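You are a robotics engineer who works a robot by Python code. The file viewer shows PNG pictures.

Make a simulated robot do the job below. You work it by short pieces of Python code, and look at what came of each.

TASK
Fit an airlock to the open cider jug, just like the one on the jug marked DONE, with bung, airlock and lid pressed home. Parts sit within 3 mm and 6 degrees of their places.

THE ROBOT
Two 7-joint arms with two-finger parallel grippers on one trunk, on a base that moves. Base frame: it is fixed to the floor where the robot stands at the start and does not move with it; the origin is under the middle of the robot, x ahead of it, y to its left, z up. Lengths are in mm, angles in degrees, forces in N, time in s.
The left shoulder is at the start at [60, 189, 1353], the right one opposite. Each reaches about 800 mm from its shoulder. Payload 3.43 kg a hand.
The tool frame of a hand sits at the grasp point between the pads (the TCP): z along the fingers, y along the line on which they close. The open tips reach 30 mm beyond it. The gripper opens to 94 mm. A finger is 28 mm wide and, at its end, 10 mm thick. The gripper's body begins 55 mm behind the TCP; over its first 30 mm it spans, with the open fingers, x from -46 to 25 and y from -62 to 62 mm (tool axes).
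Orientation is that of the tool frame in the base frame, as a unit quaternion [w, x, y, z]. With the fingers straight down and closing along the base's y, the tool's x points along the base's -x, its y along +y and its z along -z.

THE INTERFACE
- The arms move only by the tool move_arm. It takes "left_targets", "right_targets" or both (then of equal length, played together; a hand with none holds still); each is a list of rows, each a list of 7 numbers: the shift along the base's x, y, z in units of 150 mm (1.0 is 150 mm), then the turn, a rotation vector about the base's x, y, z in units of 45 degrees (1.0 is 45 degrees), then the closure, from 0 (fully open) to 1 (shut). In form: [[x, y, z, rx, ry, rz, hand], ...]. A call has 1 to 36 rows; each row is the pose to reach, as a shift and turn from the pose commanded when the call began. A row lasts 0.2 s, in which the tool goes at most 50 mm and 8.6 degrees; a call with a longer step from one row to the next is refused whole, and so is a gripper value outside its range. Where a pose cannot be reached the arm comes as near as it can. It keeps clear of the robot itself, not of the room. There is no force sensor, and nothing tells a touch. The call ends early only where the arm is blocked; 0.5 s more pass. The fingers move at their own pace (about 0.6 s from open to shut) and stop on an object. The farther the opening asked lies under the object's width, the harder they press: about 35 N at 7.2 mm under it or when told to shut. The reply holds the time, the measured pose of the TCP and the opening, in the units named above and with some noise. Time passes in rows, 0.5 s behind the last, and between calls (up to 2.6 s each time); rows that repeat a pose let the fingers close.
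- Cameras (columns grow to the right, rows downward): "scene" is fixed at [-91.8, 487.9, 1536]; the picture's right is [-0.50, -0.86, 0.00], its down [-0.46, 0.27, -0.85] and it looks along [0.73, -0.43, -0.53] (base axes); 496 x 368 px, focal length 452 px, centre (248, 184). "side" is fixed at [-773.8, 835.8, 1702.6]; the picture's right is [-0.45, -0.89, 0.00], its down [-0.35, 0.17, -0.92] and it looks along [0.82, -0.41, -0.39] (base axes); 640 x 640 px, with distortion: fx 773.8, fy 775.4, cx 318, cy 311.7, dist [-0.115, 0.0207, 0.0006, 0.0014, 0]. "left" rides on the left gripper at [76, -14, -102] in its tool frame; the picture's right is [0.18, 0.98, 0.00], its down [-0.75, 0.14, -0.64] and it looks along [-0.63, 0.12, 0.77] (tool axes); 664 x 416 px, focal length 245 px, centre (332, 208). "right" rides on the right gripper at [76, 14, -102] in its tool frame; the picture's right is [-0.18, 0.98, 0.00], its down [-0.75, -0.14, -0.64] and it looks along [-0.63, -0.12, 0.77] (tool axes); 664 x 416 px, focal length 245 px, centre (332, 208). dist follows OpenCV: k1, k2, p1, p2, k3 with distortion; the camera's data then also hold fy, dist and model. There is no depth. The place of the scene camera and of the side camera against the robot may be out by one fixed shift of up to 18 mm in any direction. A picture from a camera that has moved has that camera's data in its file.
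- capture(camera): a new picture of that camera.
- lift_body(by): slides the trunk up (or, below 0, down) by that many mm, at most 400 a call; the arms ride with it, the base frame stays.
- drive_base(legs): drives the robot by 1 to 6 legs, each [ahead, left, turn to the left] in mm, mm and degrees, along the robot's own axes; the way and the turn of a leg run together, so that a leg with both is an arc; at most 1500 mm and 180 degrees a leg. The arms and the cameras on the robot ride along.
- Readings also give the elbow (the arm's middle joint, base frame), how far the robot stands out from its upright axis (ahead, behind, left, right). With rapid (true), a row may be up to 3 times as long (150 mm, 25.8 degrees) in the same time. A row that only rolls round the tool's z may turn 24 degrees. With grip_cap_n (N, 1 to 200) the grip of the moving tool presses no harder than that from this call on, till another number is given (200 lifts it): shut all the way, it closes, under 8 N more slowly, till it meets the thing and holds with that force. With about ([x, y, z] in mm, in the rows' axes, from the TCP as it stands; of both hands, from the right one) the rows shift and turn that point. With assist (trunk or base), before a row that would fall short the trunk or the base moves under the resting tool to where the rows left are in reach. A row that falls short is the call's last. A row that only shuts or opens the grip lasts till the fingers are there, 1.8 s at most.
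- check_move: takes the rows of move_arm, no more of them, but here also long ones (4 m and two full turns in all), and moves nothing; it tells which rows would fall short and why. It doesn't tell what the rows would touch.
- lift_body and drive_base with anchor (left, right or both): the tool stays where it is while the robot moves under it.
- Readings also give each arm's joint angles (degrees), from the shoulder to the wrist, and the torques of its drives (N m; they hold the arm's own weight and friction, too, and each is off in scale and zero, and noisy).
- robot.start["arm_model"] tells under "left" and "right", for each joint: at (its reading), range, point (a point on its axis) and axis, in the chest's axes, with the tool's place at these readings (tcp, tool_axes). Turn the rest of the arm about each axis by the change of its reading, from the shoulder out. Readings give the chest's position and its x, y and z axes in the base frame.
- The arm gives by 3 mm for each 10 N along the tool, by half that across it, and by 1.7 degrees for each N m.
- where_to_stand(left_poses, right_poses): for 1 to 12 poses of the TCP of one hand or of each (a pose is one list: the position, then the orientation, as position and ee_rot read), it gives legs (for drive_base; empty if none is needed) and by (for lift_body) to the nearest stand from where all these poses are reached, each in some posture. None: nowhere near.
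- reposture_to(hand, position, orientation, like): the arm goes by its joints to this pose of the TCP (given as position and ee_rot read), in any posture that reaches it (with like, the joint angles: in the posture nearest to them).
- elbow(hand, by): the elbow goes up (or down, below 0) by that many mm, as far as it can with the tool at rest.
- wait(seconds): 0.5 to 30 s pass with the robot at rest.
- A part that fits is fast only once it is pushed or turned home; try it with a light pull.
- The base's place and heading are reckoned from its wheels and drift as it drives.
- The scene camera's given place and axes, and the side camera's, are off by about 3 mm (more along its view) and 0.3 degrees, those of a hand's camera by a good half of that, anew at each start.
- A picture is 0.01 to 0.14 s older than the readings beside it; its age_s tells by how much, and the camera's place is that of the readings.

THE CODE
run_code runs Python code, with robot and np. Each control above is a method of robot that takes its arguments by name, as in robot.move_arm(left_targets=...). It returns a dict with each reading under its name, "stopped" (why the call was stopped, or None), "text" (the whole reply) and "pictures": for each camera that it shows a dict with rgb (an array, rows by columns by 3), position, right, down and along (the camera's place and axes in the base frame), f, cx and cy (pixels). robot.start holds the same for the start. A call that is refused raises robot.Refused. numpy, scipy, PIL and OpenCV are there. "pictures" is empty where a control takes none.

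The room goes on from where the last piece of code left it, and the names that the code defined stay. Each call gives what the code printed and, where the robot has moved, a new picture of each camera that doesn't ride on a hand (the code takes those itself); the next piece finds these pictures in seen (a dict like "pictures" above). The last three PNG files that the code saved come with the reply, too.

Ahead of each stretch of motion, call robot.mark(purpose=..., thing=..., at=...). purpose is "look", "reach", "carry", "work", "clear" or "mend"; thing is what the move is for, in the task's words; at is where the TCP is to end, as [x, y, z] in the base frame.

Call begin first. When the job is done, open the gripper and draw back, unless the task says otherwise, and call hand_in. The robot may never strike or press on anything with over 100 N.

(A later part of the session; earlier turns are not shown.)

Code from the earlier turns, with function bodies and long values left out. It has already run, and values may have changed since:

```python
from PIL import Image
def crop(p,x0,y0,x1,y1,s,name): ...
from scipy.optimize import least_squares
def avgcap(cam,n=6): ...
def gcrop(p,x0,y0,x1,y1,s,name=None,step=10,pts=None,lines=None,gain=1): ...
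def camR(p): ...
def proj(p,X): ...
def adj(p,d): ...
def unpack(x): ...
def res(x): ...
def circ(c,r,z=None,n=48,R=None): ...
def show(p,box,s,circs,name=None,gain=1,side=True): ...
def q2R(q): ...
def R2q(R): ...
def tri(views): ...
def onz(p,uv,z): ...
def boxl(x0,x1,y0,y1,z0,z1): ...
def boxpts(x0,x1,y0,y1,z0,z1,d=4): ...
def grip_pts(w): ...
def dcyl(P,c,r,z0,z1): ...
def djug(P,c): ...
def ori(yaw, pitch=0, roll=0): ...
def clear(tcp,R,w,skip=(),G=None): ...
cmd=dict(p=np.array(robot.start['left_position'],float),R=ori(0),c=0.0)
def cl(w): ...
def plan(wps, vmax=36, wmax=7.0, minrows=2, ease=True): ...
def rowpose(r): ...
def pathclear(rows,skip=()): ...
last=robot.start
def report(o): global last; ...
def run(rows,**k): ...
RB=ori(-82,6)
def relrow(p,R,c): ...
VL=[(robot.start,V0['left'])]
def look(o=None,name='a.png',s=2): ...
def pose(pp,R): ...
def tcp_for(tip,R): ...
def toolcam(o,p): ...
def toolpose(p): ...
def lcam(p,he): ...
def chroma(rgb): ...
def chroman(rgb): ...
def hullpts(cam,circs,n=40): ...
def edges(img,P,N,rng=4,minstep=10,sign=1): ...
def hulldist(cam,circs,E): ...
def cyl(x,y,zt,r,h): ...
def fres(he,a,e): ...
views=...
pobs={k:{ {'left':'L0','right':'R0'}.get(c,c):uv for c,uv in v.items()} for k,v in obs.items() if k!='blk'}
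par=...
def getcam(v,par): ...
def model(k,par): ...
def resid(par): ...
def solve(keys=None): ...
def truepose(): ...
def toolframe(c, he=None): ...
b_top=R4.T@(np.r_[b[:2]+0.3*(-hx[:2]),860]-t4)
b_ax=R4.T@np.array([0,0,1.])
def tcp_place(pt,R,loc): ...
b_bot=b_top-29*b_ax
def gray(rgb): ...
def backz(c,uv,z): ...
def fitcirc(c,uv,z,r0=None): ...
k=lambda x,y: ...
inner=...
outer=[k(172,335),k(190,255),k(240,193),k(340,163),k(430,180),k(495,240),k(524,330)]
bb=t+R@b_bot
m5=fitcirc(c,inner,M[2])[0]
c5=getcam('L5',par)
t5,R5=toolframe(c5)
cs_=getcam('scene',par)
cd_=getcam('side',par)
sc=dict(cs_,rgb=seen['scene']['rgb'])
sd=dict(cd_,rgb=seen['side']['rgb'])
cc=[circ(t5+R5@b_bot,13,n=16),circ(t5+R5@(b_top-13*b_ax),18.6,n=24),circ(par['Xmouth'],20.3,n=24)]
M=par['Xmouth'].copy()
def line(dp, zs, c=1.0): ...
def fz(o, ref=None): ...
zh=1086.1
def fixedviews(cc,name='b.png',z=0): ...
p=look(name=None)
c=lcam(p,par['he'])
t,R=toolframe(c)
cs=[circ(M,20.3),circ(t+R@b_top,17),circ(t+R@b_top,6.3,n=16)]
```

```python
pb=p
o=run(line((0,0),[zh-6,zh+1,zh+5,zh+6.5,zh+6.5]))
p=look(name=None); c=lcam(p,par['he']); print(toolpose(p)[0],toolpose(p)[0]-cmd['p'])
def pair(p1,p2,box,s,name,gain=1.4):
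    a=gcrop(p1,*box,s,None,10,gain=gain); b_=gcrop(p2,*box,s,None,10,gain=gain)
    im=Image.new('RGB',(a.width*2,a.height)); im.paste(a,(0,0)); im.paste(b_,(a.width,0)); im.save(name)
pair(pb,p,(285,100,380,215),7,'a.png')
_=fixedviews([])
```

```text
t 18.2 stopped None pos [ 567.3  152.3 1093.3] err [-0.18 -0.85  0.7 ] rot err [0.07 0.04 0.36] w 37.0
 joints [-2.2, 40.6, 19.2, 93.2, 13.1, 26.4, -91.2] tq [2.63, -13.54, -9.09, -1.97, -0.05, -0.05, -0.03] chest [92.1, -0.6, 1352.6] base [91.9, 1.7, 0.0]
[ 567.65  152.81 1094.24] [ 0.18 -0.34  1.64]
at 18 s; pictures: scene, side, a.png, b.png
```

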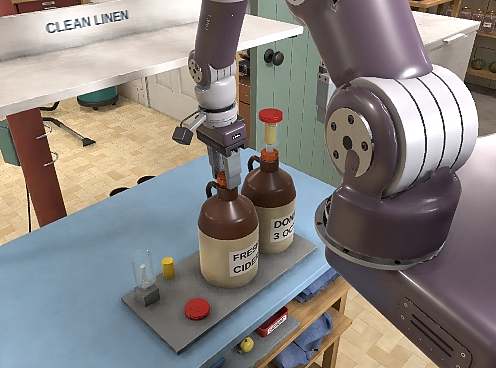

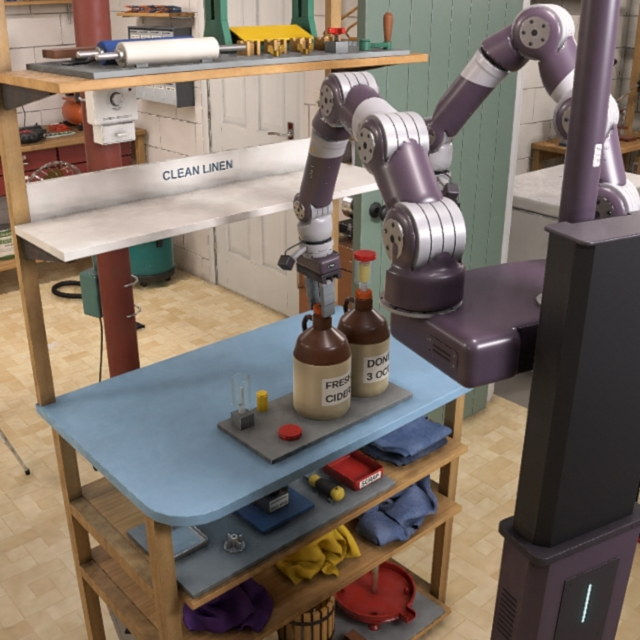

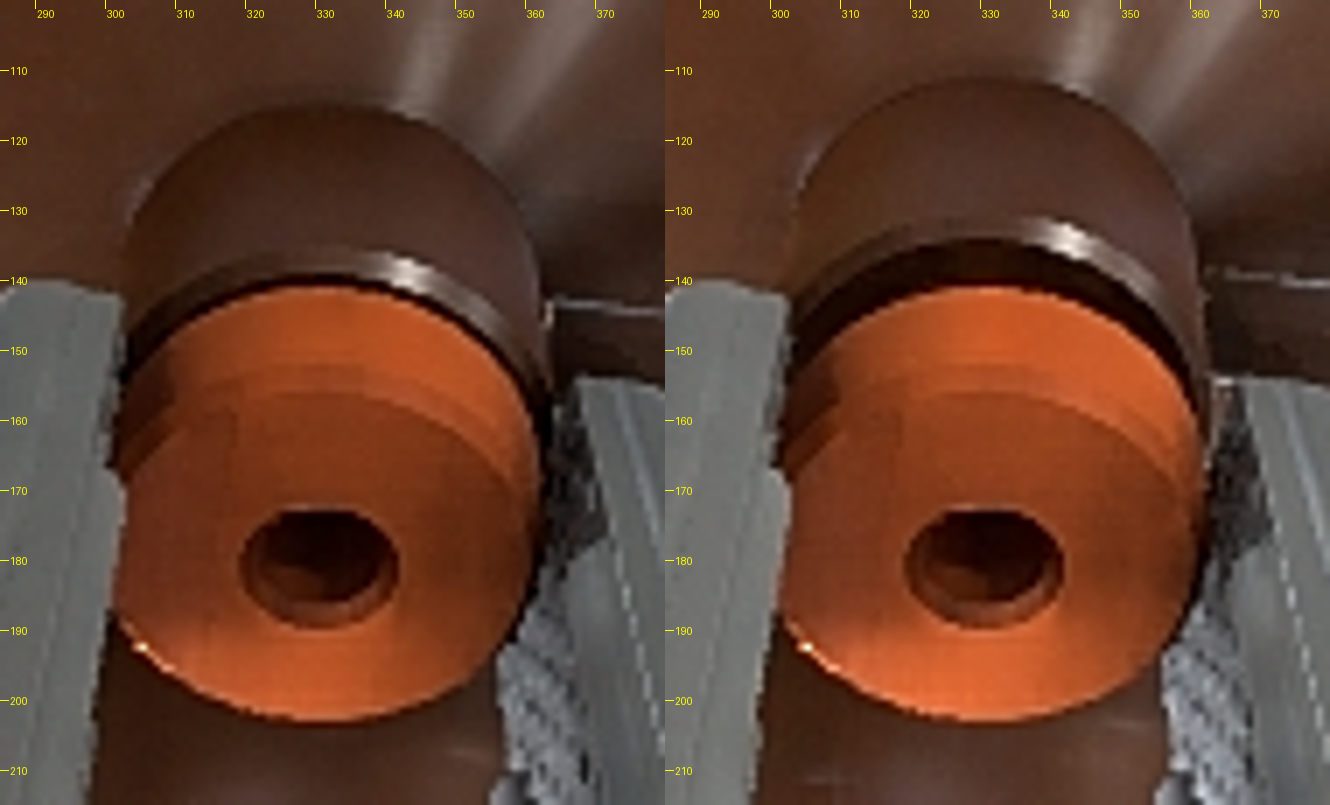

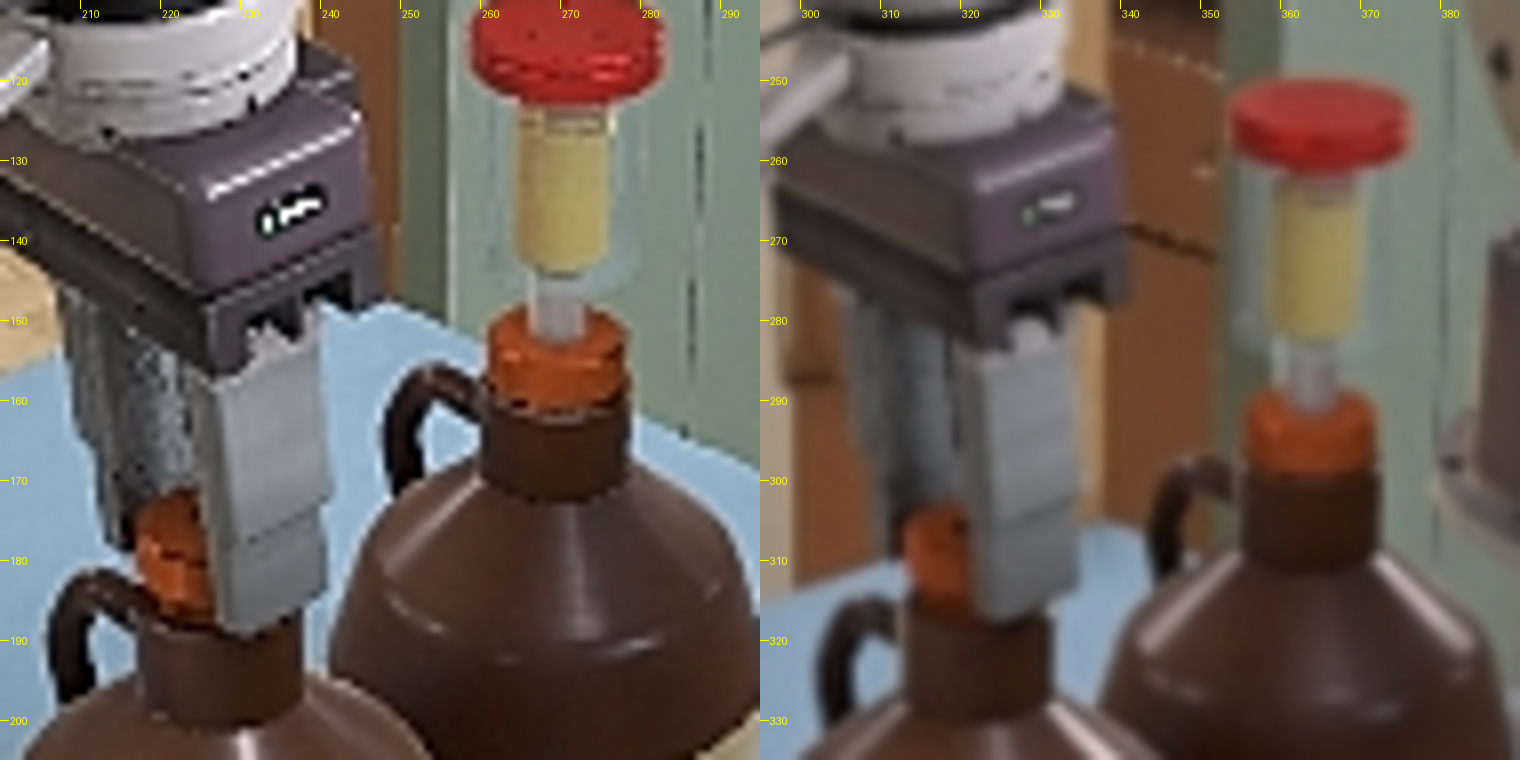

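```python
robot.mark(purpose='mend',thing='bung',at=[567.5,153.0,zh])
zs=[zh+13,zh+21,zh+22,zh+16,zh+10,zh+5,zh,zh-5,zh-10,zh-15,zh-19,zh-21,zh-21]
o=run(line((0,-0.2),zs))
p=look(name=None); c=lcam(p,par['he']); print(toolpose(p)[0],toolpose(p)[0]-cmd['p'])
pair(pb,p,(285,100,380,215),7,'a.png')
_=fixedviews([])
```

```text
t 21.6 stopped stopped in row 13 (left hand): the arm was blocked; the commanded pose is now the measured one pos [ 569.6  151.7 1086.7] err [ 2.12 -1.25 21.6 ] rot err [0.1  0.61 0.42] w 37.0
 joints [-2.1, 41.8, 19.4, 91.7, 12.8, 27.1, -90.8] tq [1.5, -15.06, -9.7, -2.71, -0.01, -1.05, -0.12] chest [92.7, -0.6, 1352.4] base [91.9, 1.7, 0.0]
time_s: 21.6
left_position: [569.6, 151.7, 1086.7]
left_ee_rot: [0.035, 0.652, 0.756, -0.037]
left_gripper_width: 37.0
left_joint angles: [-2.1, 41.8, 19.4, 91.7, 12.8, 27.1, -90.8]
left_joint torques: [1.5, -15.06, -9.7, -2.71, -0.01, -1.05, -0.12]
left_elbow: [412.2, 178.6, 1519.9]
right_position: [440.9, -23.6, 1239.3]
right_ee_rot: [-0.001, 0.0, 1.0, -0.001]
right_gripper_width: 93.7
right_joint angles: [-29.9, 18.8, 2.4, 121.4, -0.1, 37.6, 30.0]
right_joint torques: [-0.27, -12.35, -9.31, -2.65, -0.04, -0.06, 0.07]
right_elbow: [271.8, -118.5, 1639.5]
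left joints allow a turn about the tool's z of: [80.0, -260.0]
trunk travel left (down, up): [-925.0, 65.0]
robot x, y, heading: [91.9, 1.7, 0.0]
stands out: [529.0, 230.0, 265.0, 278.0]
chest position: [92.7, -0.6, 1352.4]
chest axes: [[1.0, 0.0002, -0.0008], [-0.0002, 1.0, 0.0], [0.0008, 0.0, 1.0]]
stopped in row 13 (left hand): the arm was blocked; the commanded pose is now the measured one
[ 568.94  152.79 1088.74] [ 1.47 -0.16 23.64]
at 22 s; pictures: scene, side, a.png, b.png
```

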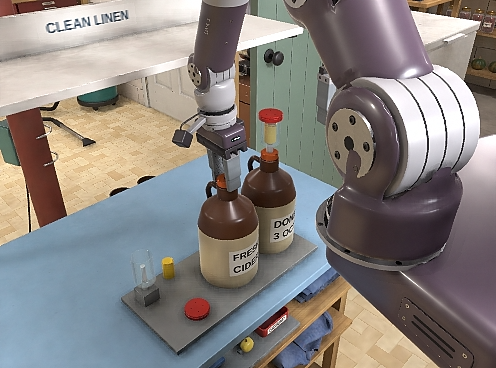

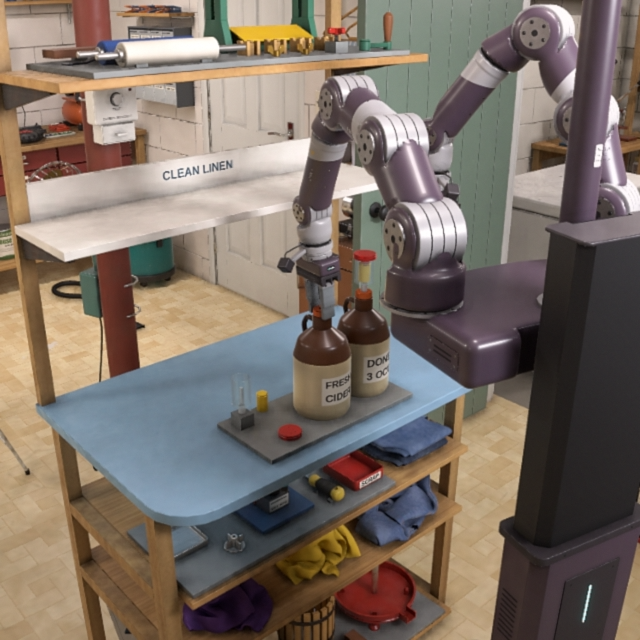

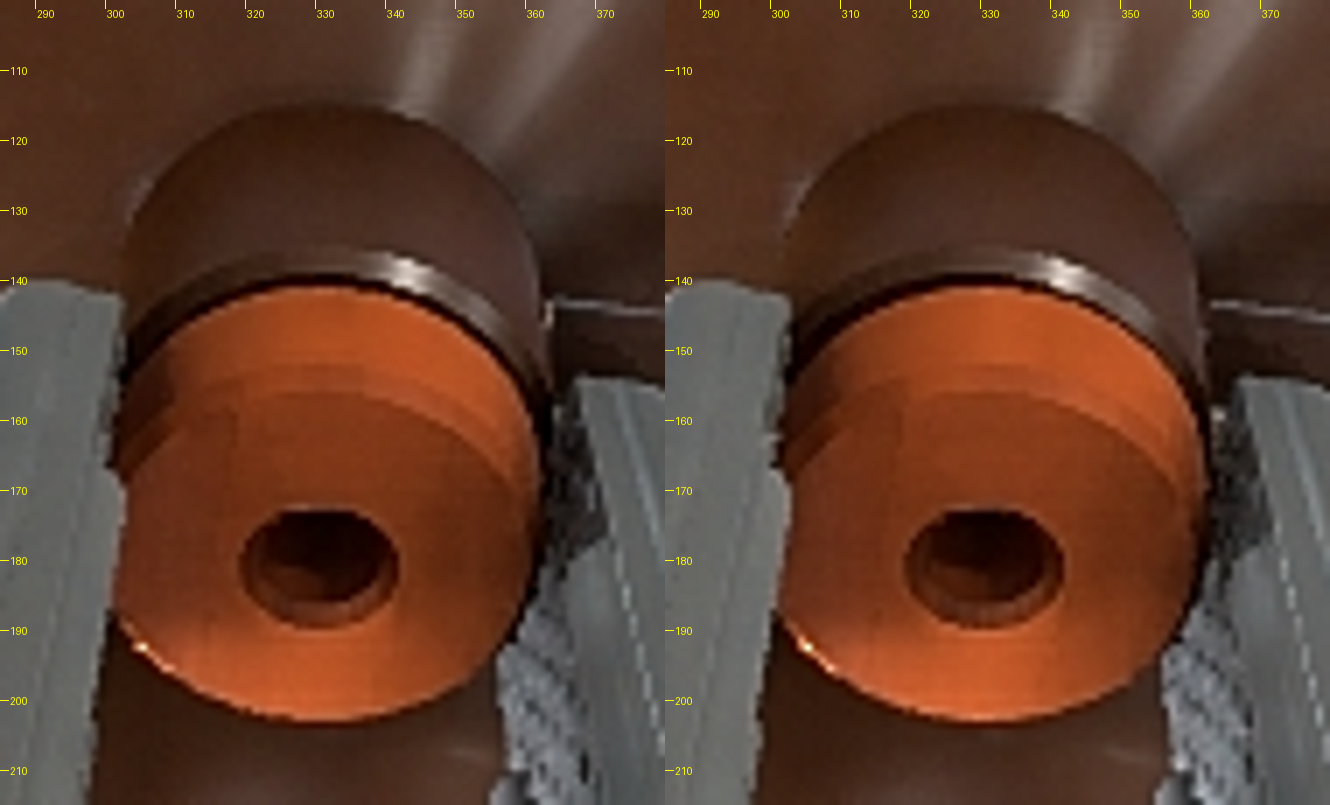

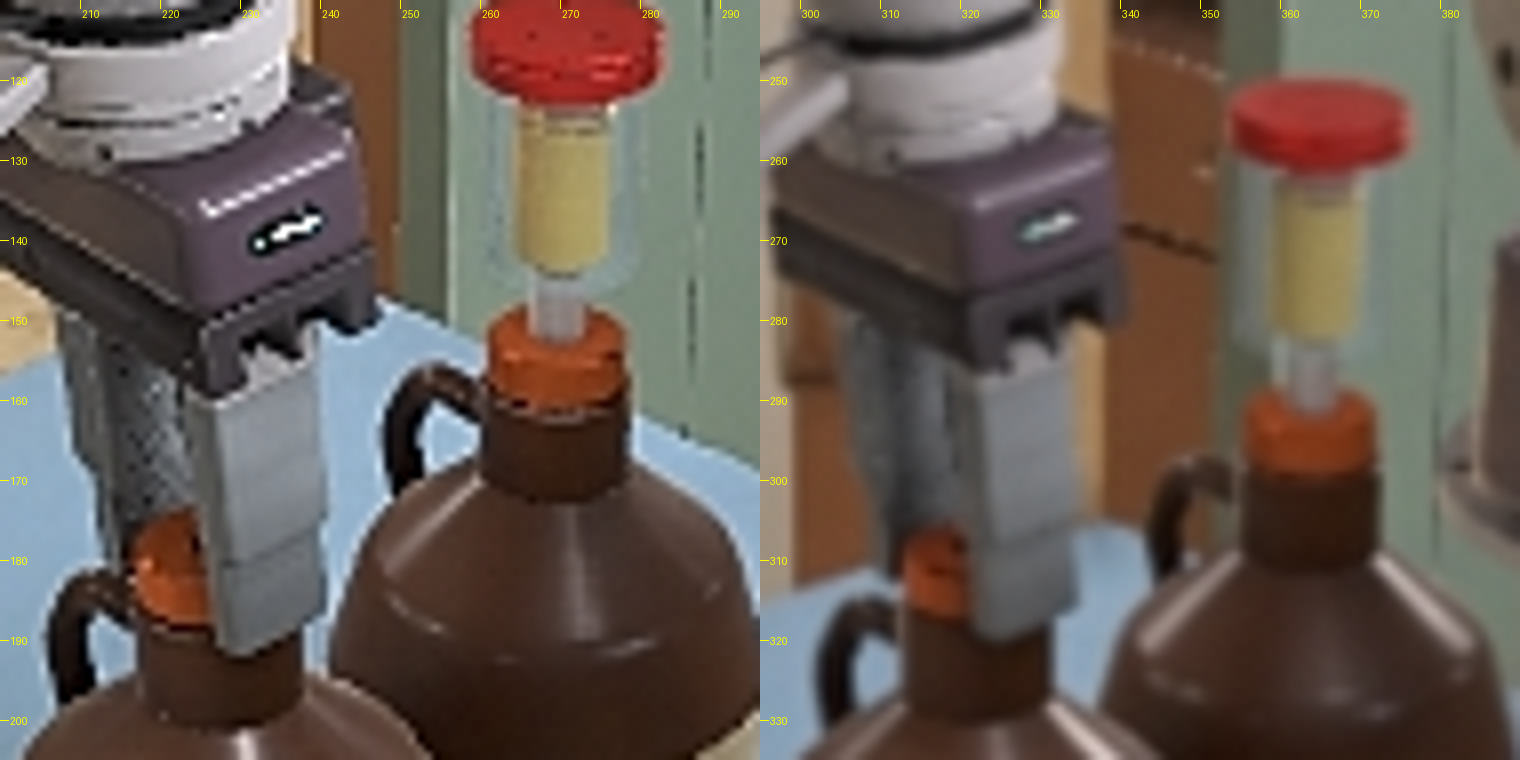

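```python
cmd['p']=np.array([569.0,152.6,1087.3]); cmd['R']=q2R(last['left_ee_rot'])
pb=p
robot.mark(purpose='work',thing='bung',at=[568,152.8,1088])
o=run(line((-1.0,0.0),[1089.3,1090.8,1090.8]))
p=look(name=None); c=lcam(p,par['he']); print(toolpose(p)[0],toolpose(p)[0]-cmd['p'])
pair(pb,p,(285,100,380,215),7,'a.png')
```

```text
t 22.4 stopped None pos [ 568.3  152.4 1089.8] err [ 0.3 -0.2 -1. ] rot err [ 0.11 -0.4  -0.07] w 37.0
 joints [-2.2, 41.0, 19.6, 92.4, 12.9, 26.6, -90.9] tq [2.07, -15.33, -10.04, -2.92, 0.05, -0.59, -0.04] chest [92.6, -0.6, 1351.7] base [91.9, 1.7, 0.0]
[ 568.45  153.59 1089.9 ] [ 0.45  0.99 -0.9 ]
at 22 s; pictures: scene, side, a.png
```

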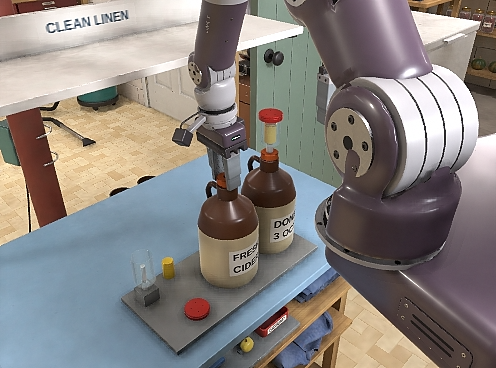

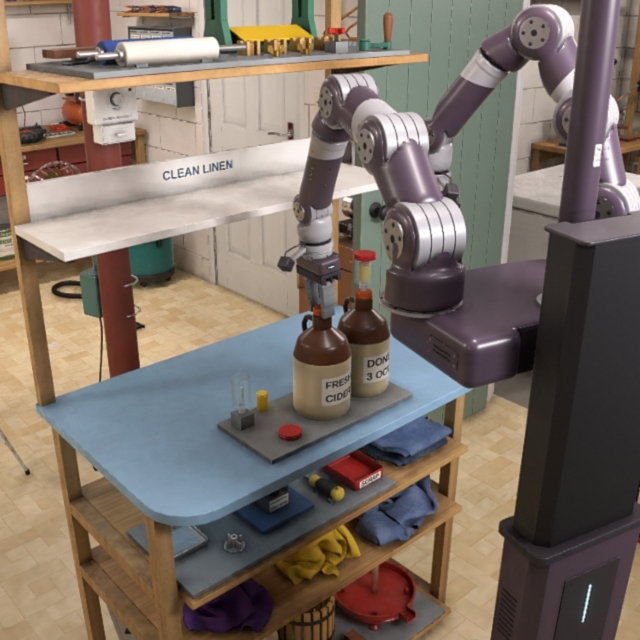

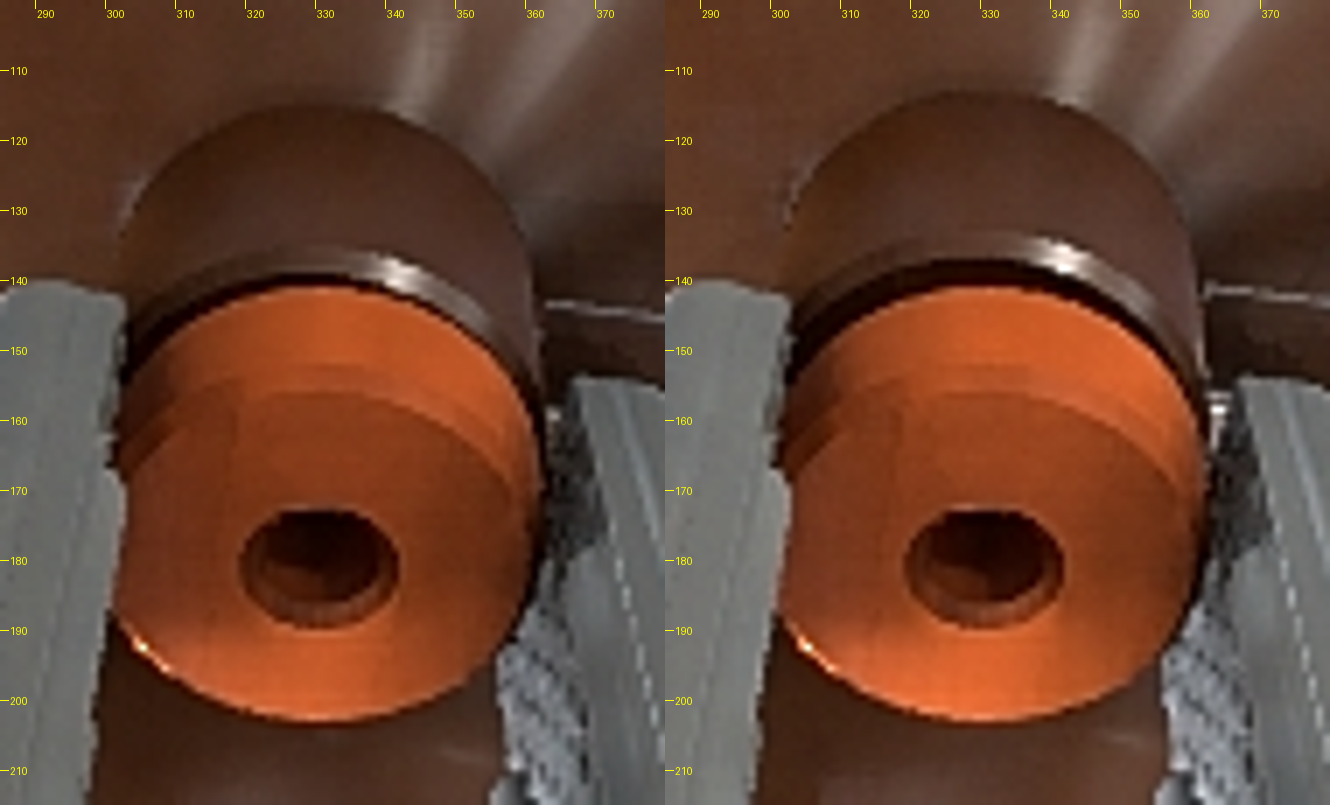

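```python
robot.mark(purpose='mend',thing='bung',at=[567.5,153,1091])
def rows_abs(lst): return [relrow(p_,R_,c_) for p_,R_,c_ in lst]
P1=np.array([567.3,152.6,1087.3]); P2=P1+[0,0,4.0]
o=run(rows_abs([(P1,RB,1),(P1,RB,cl(45)),(P2,RB,cl(45)),(P2,RB,cl(45)),(P2,RB,1)]))
p=look(name=None); c=lcam(p,par['he']); print(toolpose(p)[0],toolpose(p)[0]-cmd['p'])
pair(pb,p,(285,100,380,215),7,'a.png')
_=fixedviews([])
```

```text
t 24.0 stopped None pos [ 566.2  153.  1092.1] err [-1.1  0.4  0.8] rot err [ 0.26 -0.46 -0.1 ] w 37.0
 joints [-2.3, 40.2, 20.0, 93.2, 13.0, 25.5, -91.6] tq [1.48, -14.35, -8.97, -1.93, 0.13, 0.04, 0.0] chest [92.9, -0.3, 1351.7] base [91.9, 1.7, 0.0]
[ 567.65  153.41 1092.17] [0.35 0.81 0.87]
at 24 s; pictures: scene, side, a.png, b.png
```

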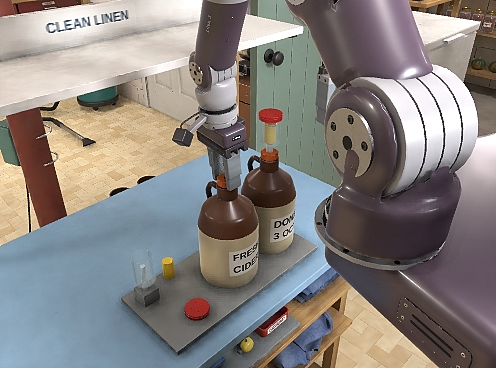

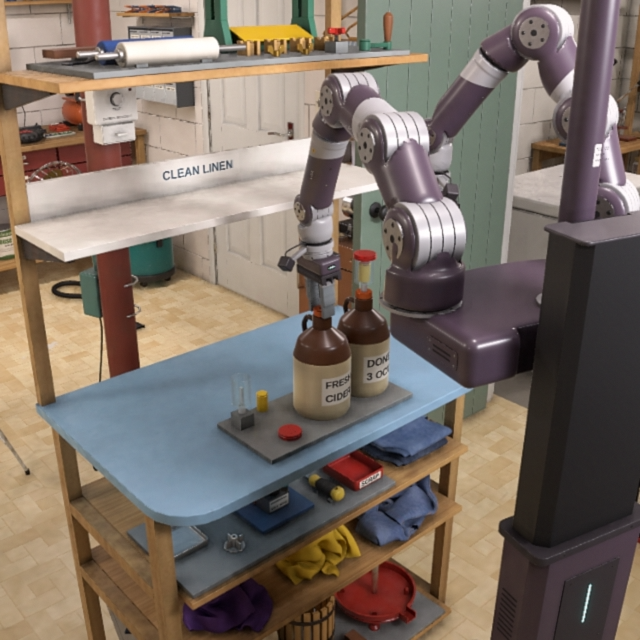

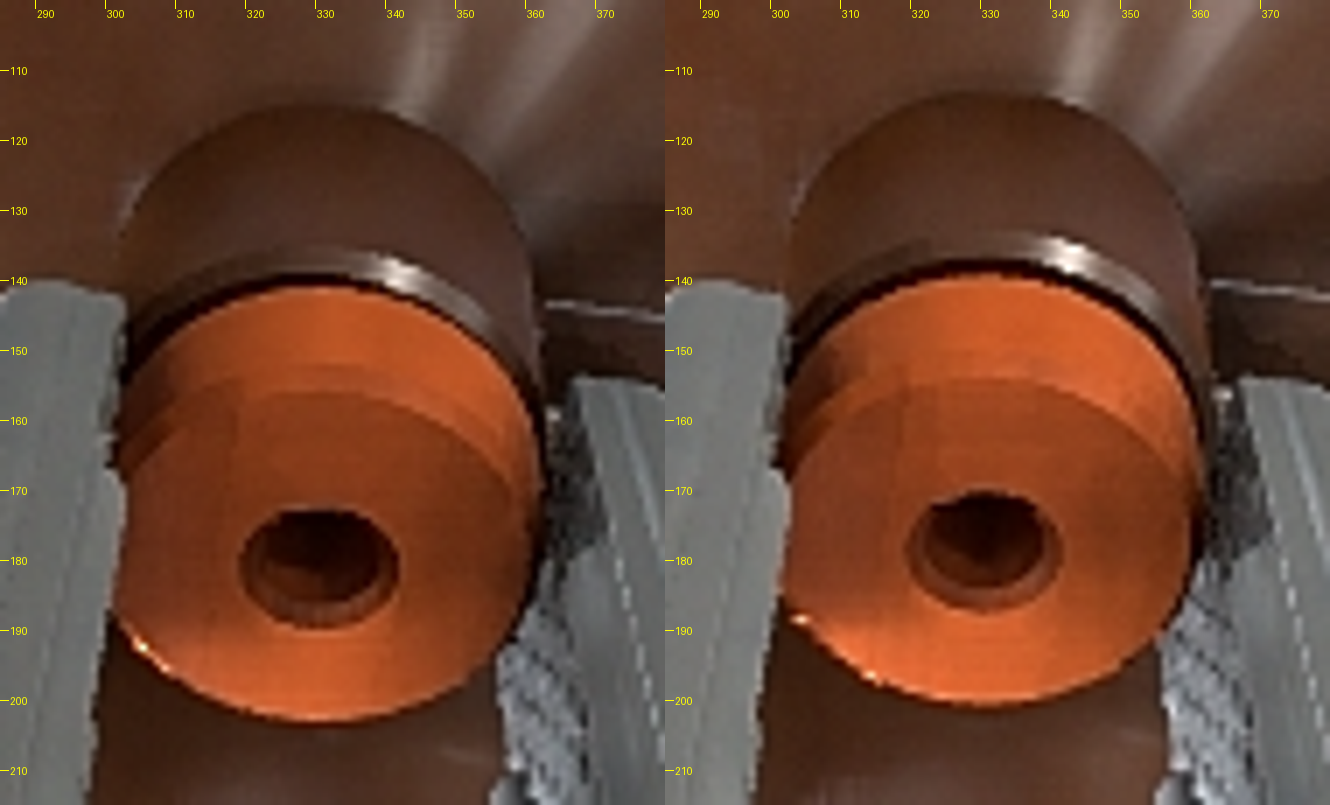

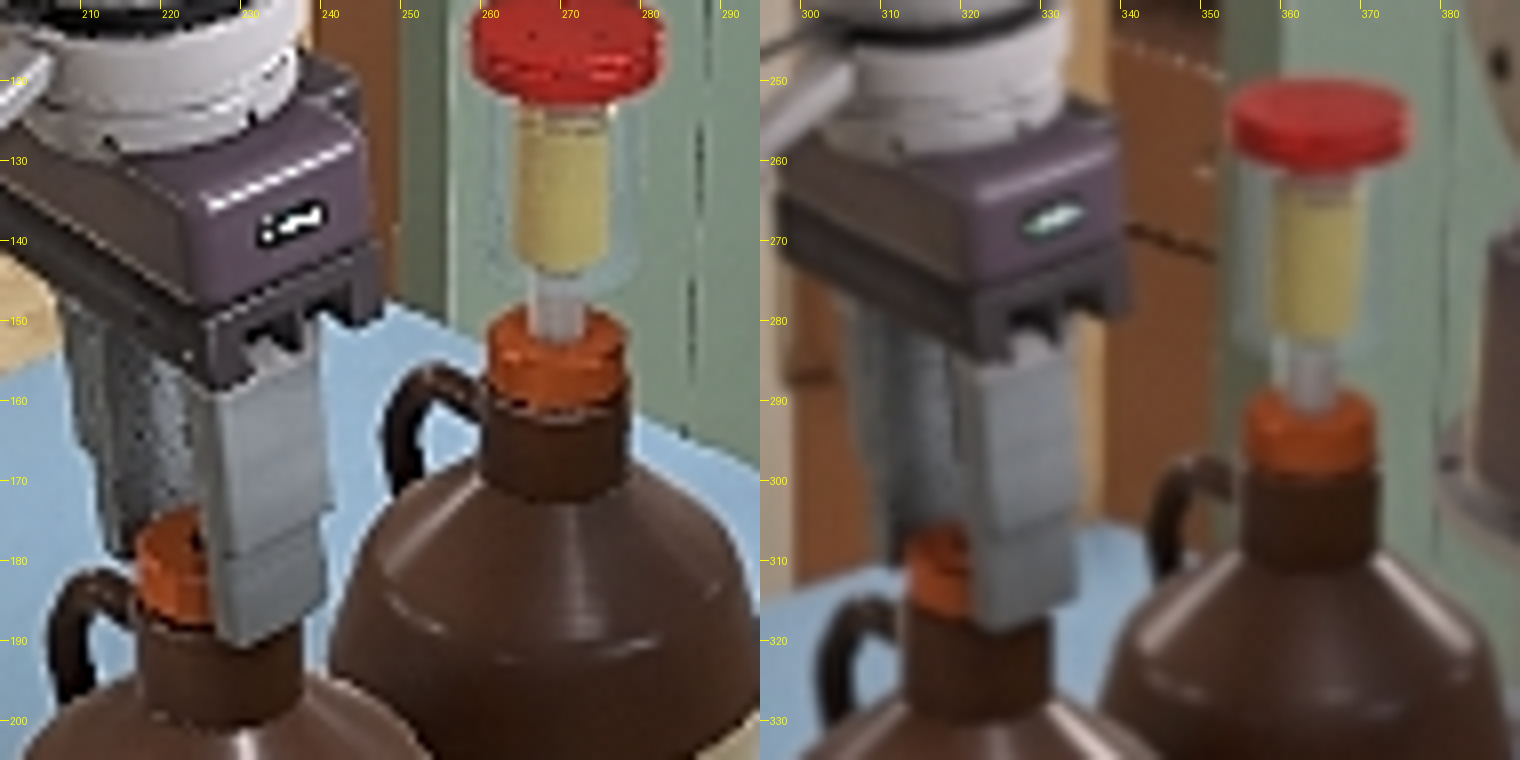

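```python
pb=p; zh=1091.2
zs=[zh+10,zh+20,zh+21,zh+15,zh+9,zh+4,zh-1,zh-6,zh-11,zh-15,zh-17,zh-17]
o=run(line((0,-0.3),zs))
p=look(name=None); c=lcam(p,par['he']); print(toolpose(p)[0],toolpose(p)[0]-cmd['p'])
pair(pb,p,(285,100,380,215),7,'a.png')
_=fixedviews([])
```

```text
t 26.5 stopped None pos [ 567.   152.1 1087.2] err [-0.3 -0.2 13. ] rot err [ 0.15 -1.13 -0.23] w 37.1
 joints [-2.1, 41.0, 20.5, 92.1, 14.0, 24.9, -92.8] tq [0.26, -3.06, -1.8, 1.49, 0.08, -0.44, 0.04] chest [89.3, -0.5, 1353.6] base [91.9, 1.8, 0.0]
[ 567.72  153.6  1089.11] [ 0.42  1.3  14.91]
at 27 s; pictures: scene, side, a.png, b.png
```

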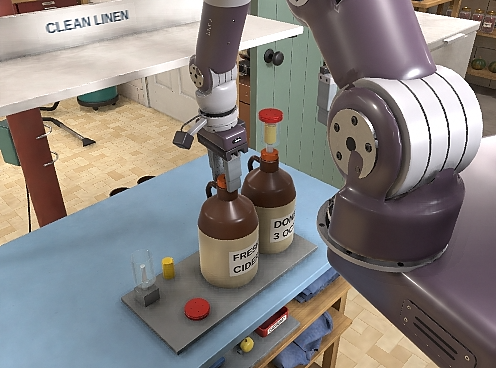

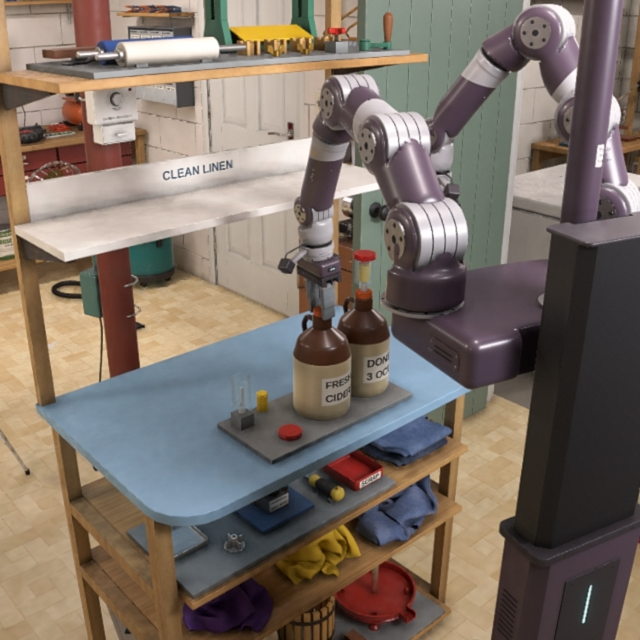

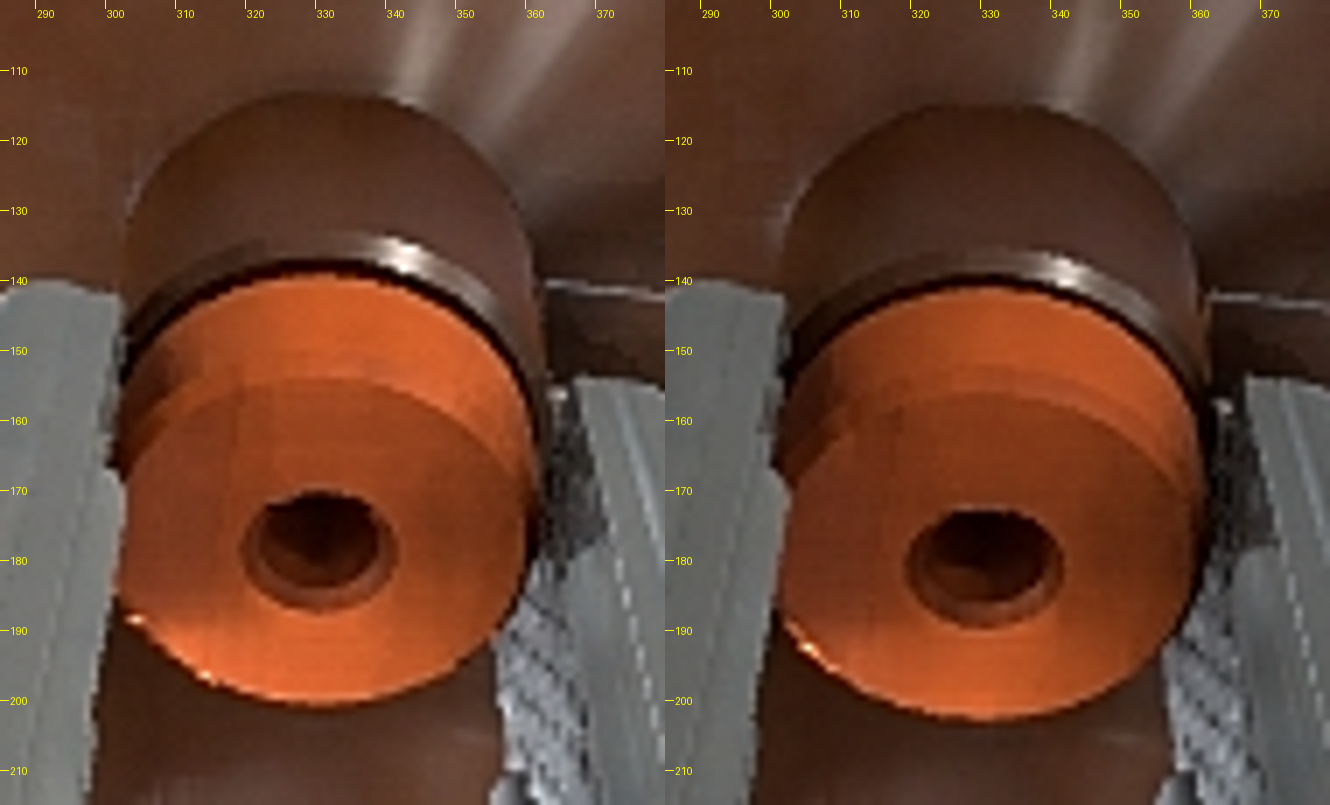

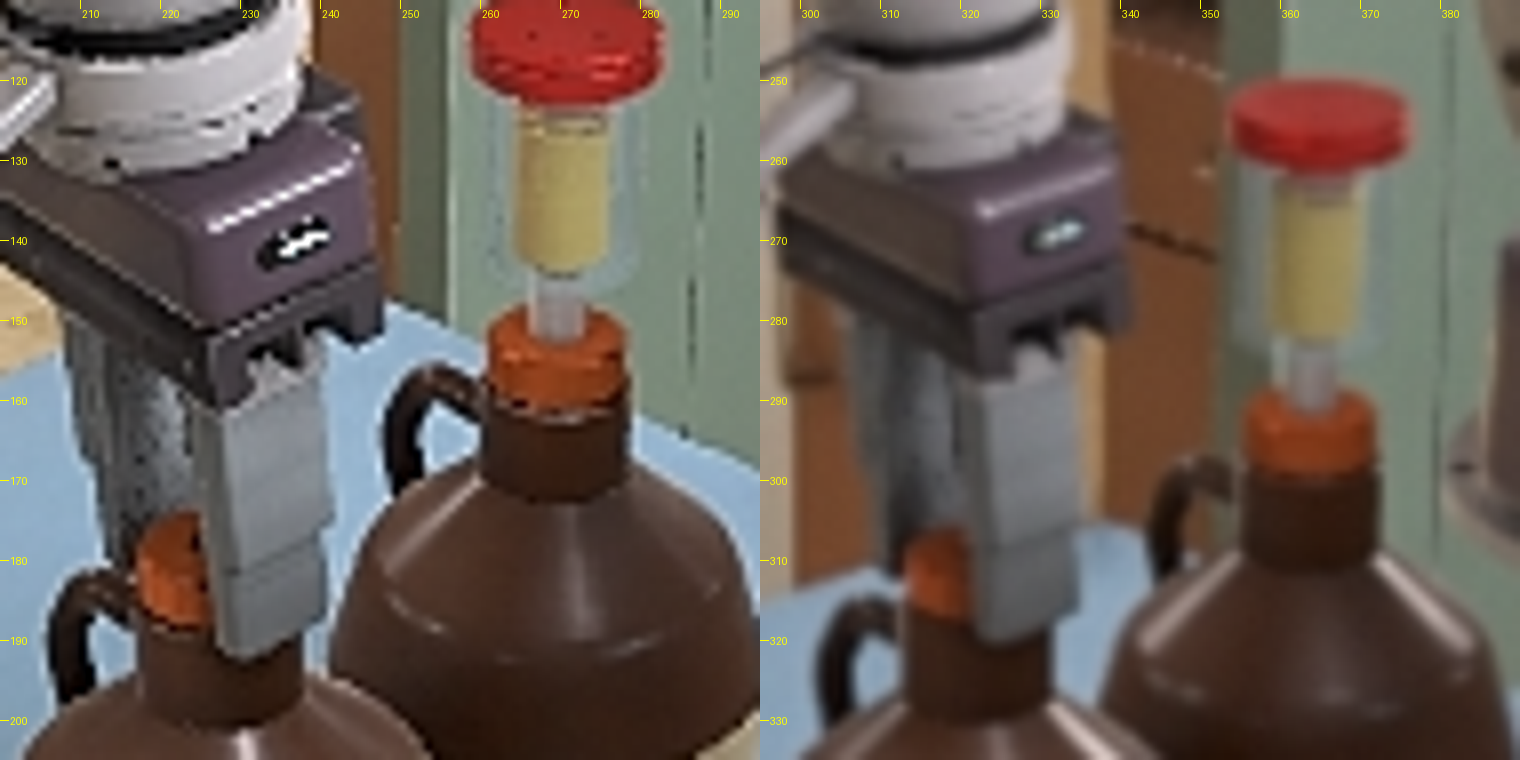

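```python
pb=p
robot.mark(purpose='work',thing='bung',at=[567.5,153,1088])
o=run(line((0,0),[1080,1085,1088.5,1090.3,1090.3]))
p=look(name=None); c=lcam(p,par['he']); print(toolpose(p)[0],toolpose(p)[0]-cmd['p'])
pair(pb,p,(285,100,380,215),7,'a.png')
```

```text
t 27.6 stopped None pos [ 567.1  152.1 1087.2] err [-0.2 -0.2 -3.1] rot err [ 0.1  -0.48 -0.26] w 37.0
 joints [-2.3, 40.1, 20.8, 93.0, 13.9, 24.8, -92.4] tq [1.74, -17.62, -10.89, -2.79, 0.3, 0.03, -0.04] chest [94.2, 0.5, 1352.2] base [92.0, 1.7, 0.0]
[ 566.79  152.62 1088.28] [-0.51  0.32 -2.02]
at 28 s; pictures: scene, side, a.png
```

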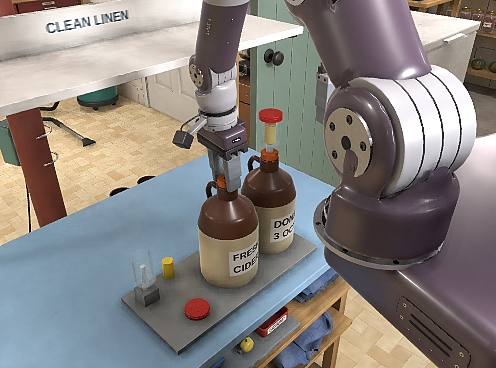

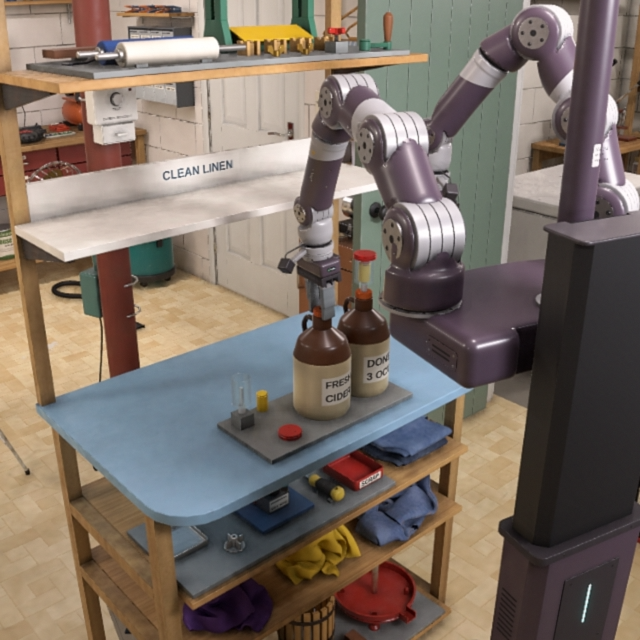

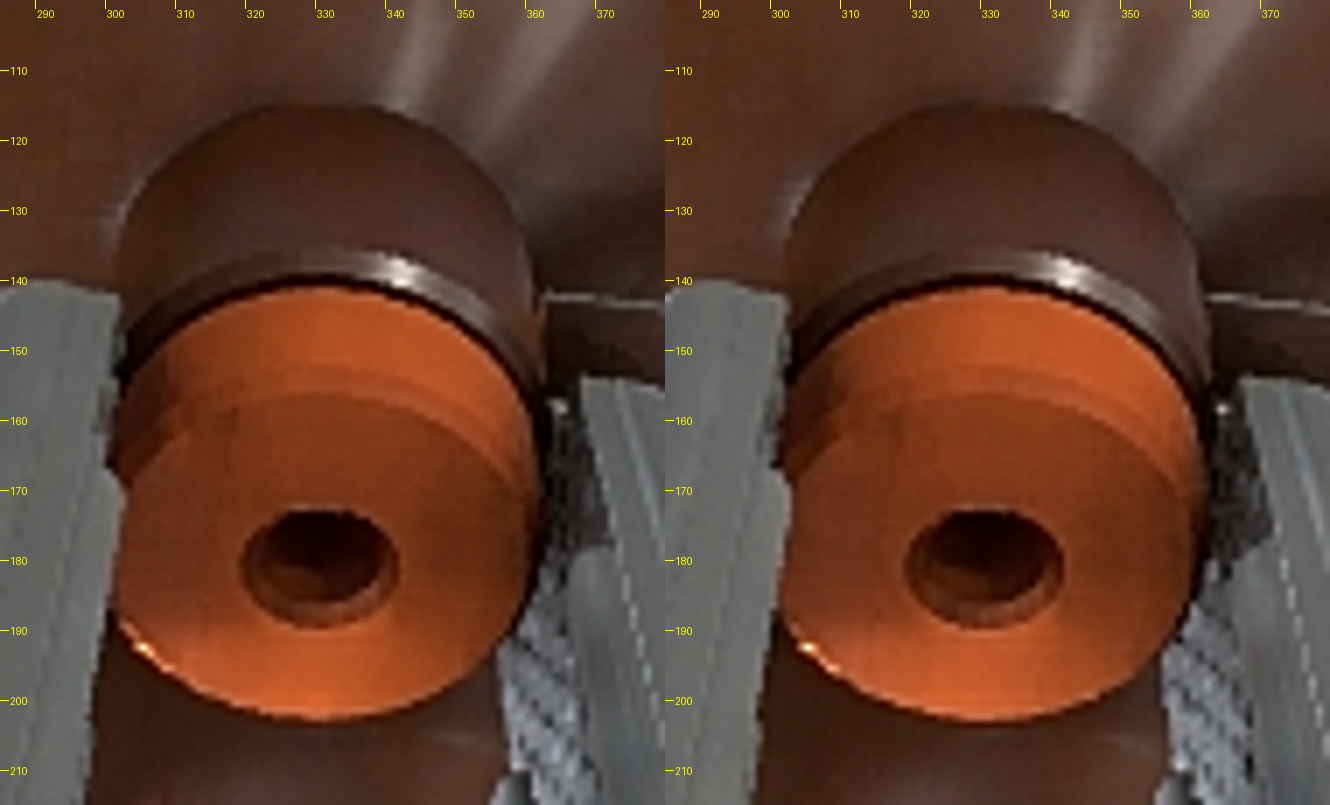

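```python
c=lcam(p,par['he'])
hs=[]
for o_,p_ in VL[-8:]:
    hs.append(toolpose(p_)[0]); 
print(np.array(hs))
print('hole',[backz(lcam(q,par['he']),(330.6,180.9),1068.8)[0] for q in (VL[-1][1],VL[-2][1],VL[6][1],VL[7][1])])
T=par['Xtube'].copy(); print(T)
RA=ori(-82,0)
robot.mark(purpose='clear',thing='bung',at=[568,160,1115])
p0=cmd['p'].copy(); p0[2]=1087.6
rows=rows_abs([(p0,cmd['R'],1),(p0,cmd['R'],cl(60))])
o=run(rows)
robot.mark(purpose='reach',thing='airlock',at=[577.4,334.7,940])
rows=plan([(p0+[0,4,22],RB,cl(60)),(np.array([571,225,1112]),ori(-82,4),cl(60)),(np.array([577,322,1050]),ori(-82,1),cl(60)),(np.r_[T[:2],1000],RA,cl(60)),(np.r_[T[:2],940],RA,cl(60))],vmax=34)
for r_ in rows:
    pp,RR=rowpose(r_); print(pp.round(),clear(pp,RR,60,('bung',))[0])
```

```text
[[ 567.72  153.03 1087.89]
 [ 567.66  152.94 1087.84]
 [ 567.65  152.81 1094.24]
 [ 568.94  152.79 1088.74]
 [ 568.45  153.59 1089.9 ]
 [ 567.65  153.41 1092.17]
 [ 567.72  153.6  1089.11]
 [ 566.79  152.62 1088.28]]
hole [array([ 568.19,  147.84, 1068.8 ]), array([ 569.44,  148.08, 1068.8 ]), array([ 568.85,  148.59, 1068.8 ]), array([ 568.81,  148.58, 1068.8 ])]
[577.41 334.74 919.72]
t 28.3 stopped None pos [ 566.4  152.3 1088.9] err [-0.9  0.   1.3] rot err [-0.06 -0.49 -0.26] w 60.0
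 joints [-2.2, 40.2, 20.7, 92.8, 13.8, 25.1, -92.4] tq [1.38, -13.56, -9.27, -2.34, 0.08, 0.06, -0.01] chest [92.9, 0.7, 1352.7] base [91.9, 1.7, 0.0]
[ 567.  153. 1098.] (15.1, 'fing', 'jug')
[ 568.  171. 1111.] (27.2, 'fing', 'jug')
[ 570.  202. 1112.] (31.5, 'fing', 'jug')
[ 571.  233. 1111.] (47.9, 'fing', 'jug')
[ 573.  262. 1102.] (70.1, 'fing', 'jug')
[ 575.  289. 1086.] (63.7, 'wrist', 'shelf')
[ 576.  312. 1065.] (56.6, 'wrist', 'shelf')
[ 577.  327. 1038.] (52.2, 'wrist', 'shelf')
[ 577.  334. 1008.] (33.4, 'fing', 'cup')
[577. 335. 977.] (8.7, 'fing', 'cup')
[577. 335. 951.] (8.6, 'fing', 'cup')
[577. 335. 940.] (8.6, 'fing', 'cup')
at 28 s; pictures: scene, side
```

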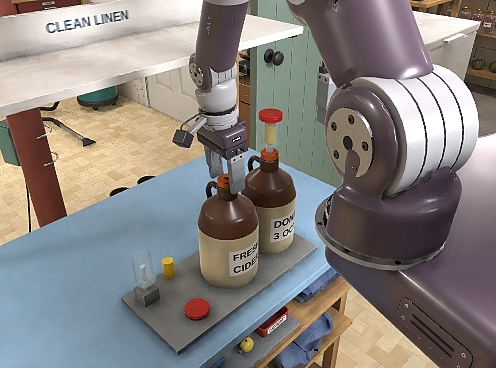

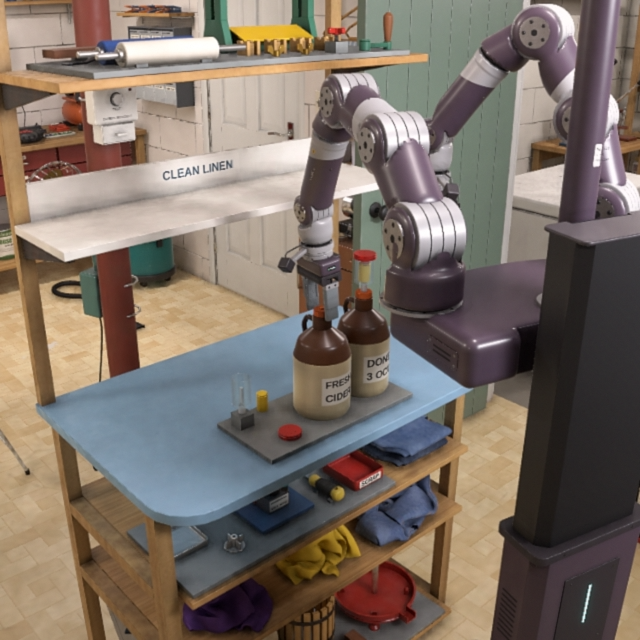

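```python
p=look(name=None); t,R=toolpose(p); print(t)
cmd['R']=q2R(last['left_ee_rot']); cmd['p']=0.5*(t+np.array(last['left_position']))-[0,0,0.5]
p0=cmd['p'].copy()
rows=plan([(p0+[0,4,22],RB,cl(60)),(np.array([571,225,1112]),ori(-82,4),cl(60)),(np.array([577,322,1050]),ori(-82,1),cl(60)),(np.r_[T[:2],1000],RA,cl(60)),(np.r_[T[:2],940],RA,cl(60))],vmax=32)
rows+=[rows[-1],rows[-1][:6]+[1.0]]
o=run(rows)
p=look(); c=lcam(p,par['he']); print(toolpose(p)[0],toolpose(p)[0]-cmd['p'])
cs=[circ(T,4.7,T[2],16),circ(T,21,880),circ(T,21,944),circ(T,7.3,860,16)]
show(c,(270,70,400,260),6,cs,'b.png',gain=1.3)
```

```text
[ 566.52  153.78 1089.15]
t 32.8 stopped None pos [576.9 332.9 937.3] err [-0.51 -1.84 -2.7 ] rot err [ 0.25 -0.06  0.28] w 41.9
 joints [18.6, 69.4, 19.2, 67.7, -0.5, 23.7, -99.8] tq [0.82, -17.12, -9.52, -1.56, 0.15, -0.05, -0.01] chest [92.8, 1.2, 1353.1] base [91.9, 1.7, 0.0]
[578.93 334.89 939.72] [ 1.52  0.14 -0.28]
at 33 s; pictures: scene, side, a.png, b.png
```

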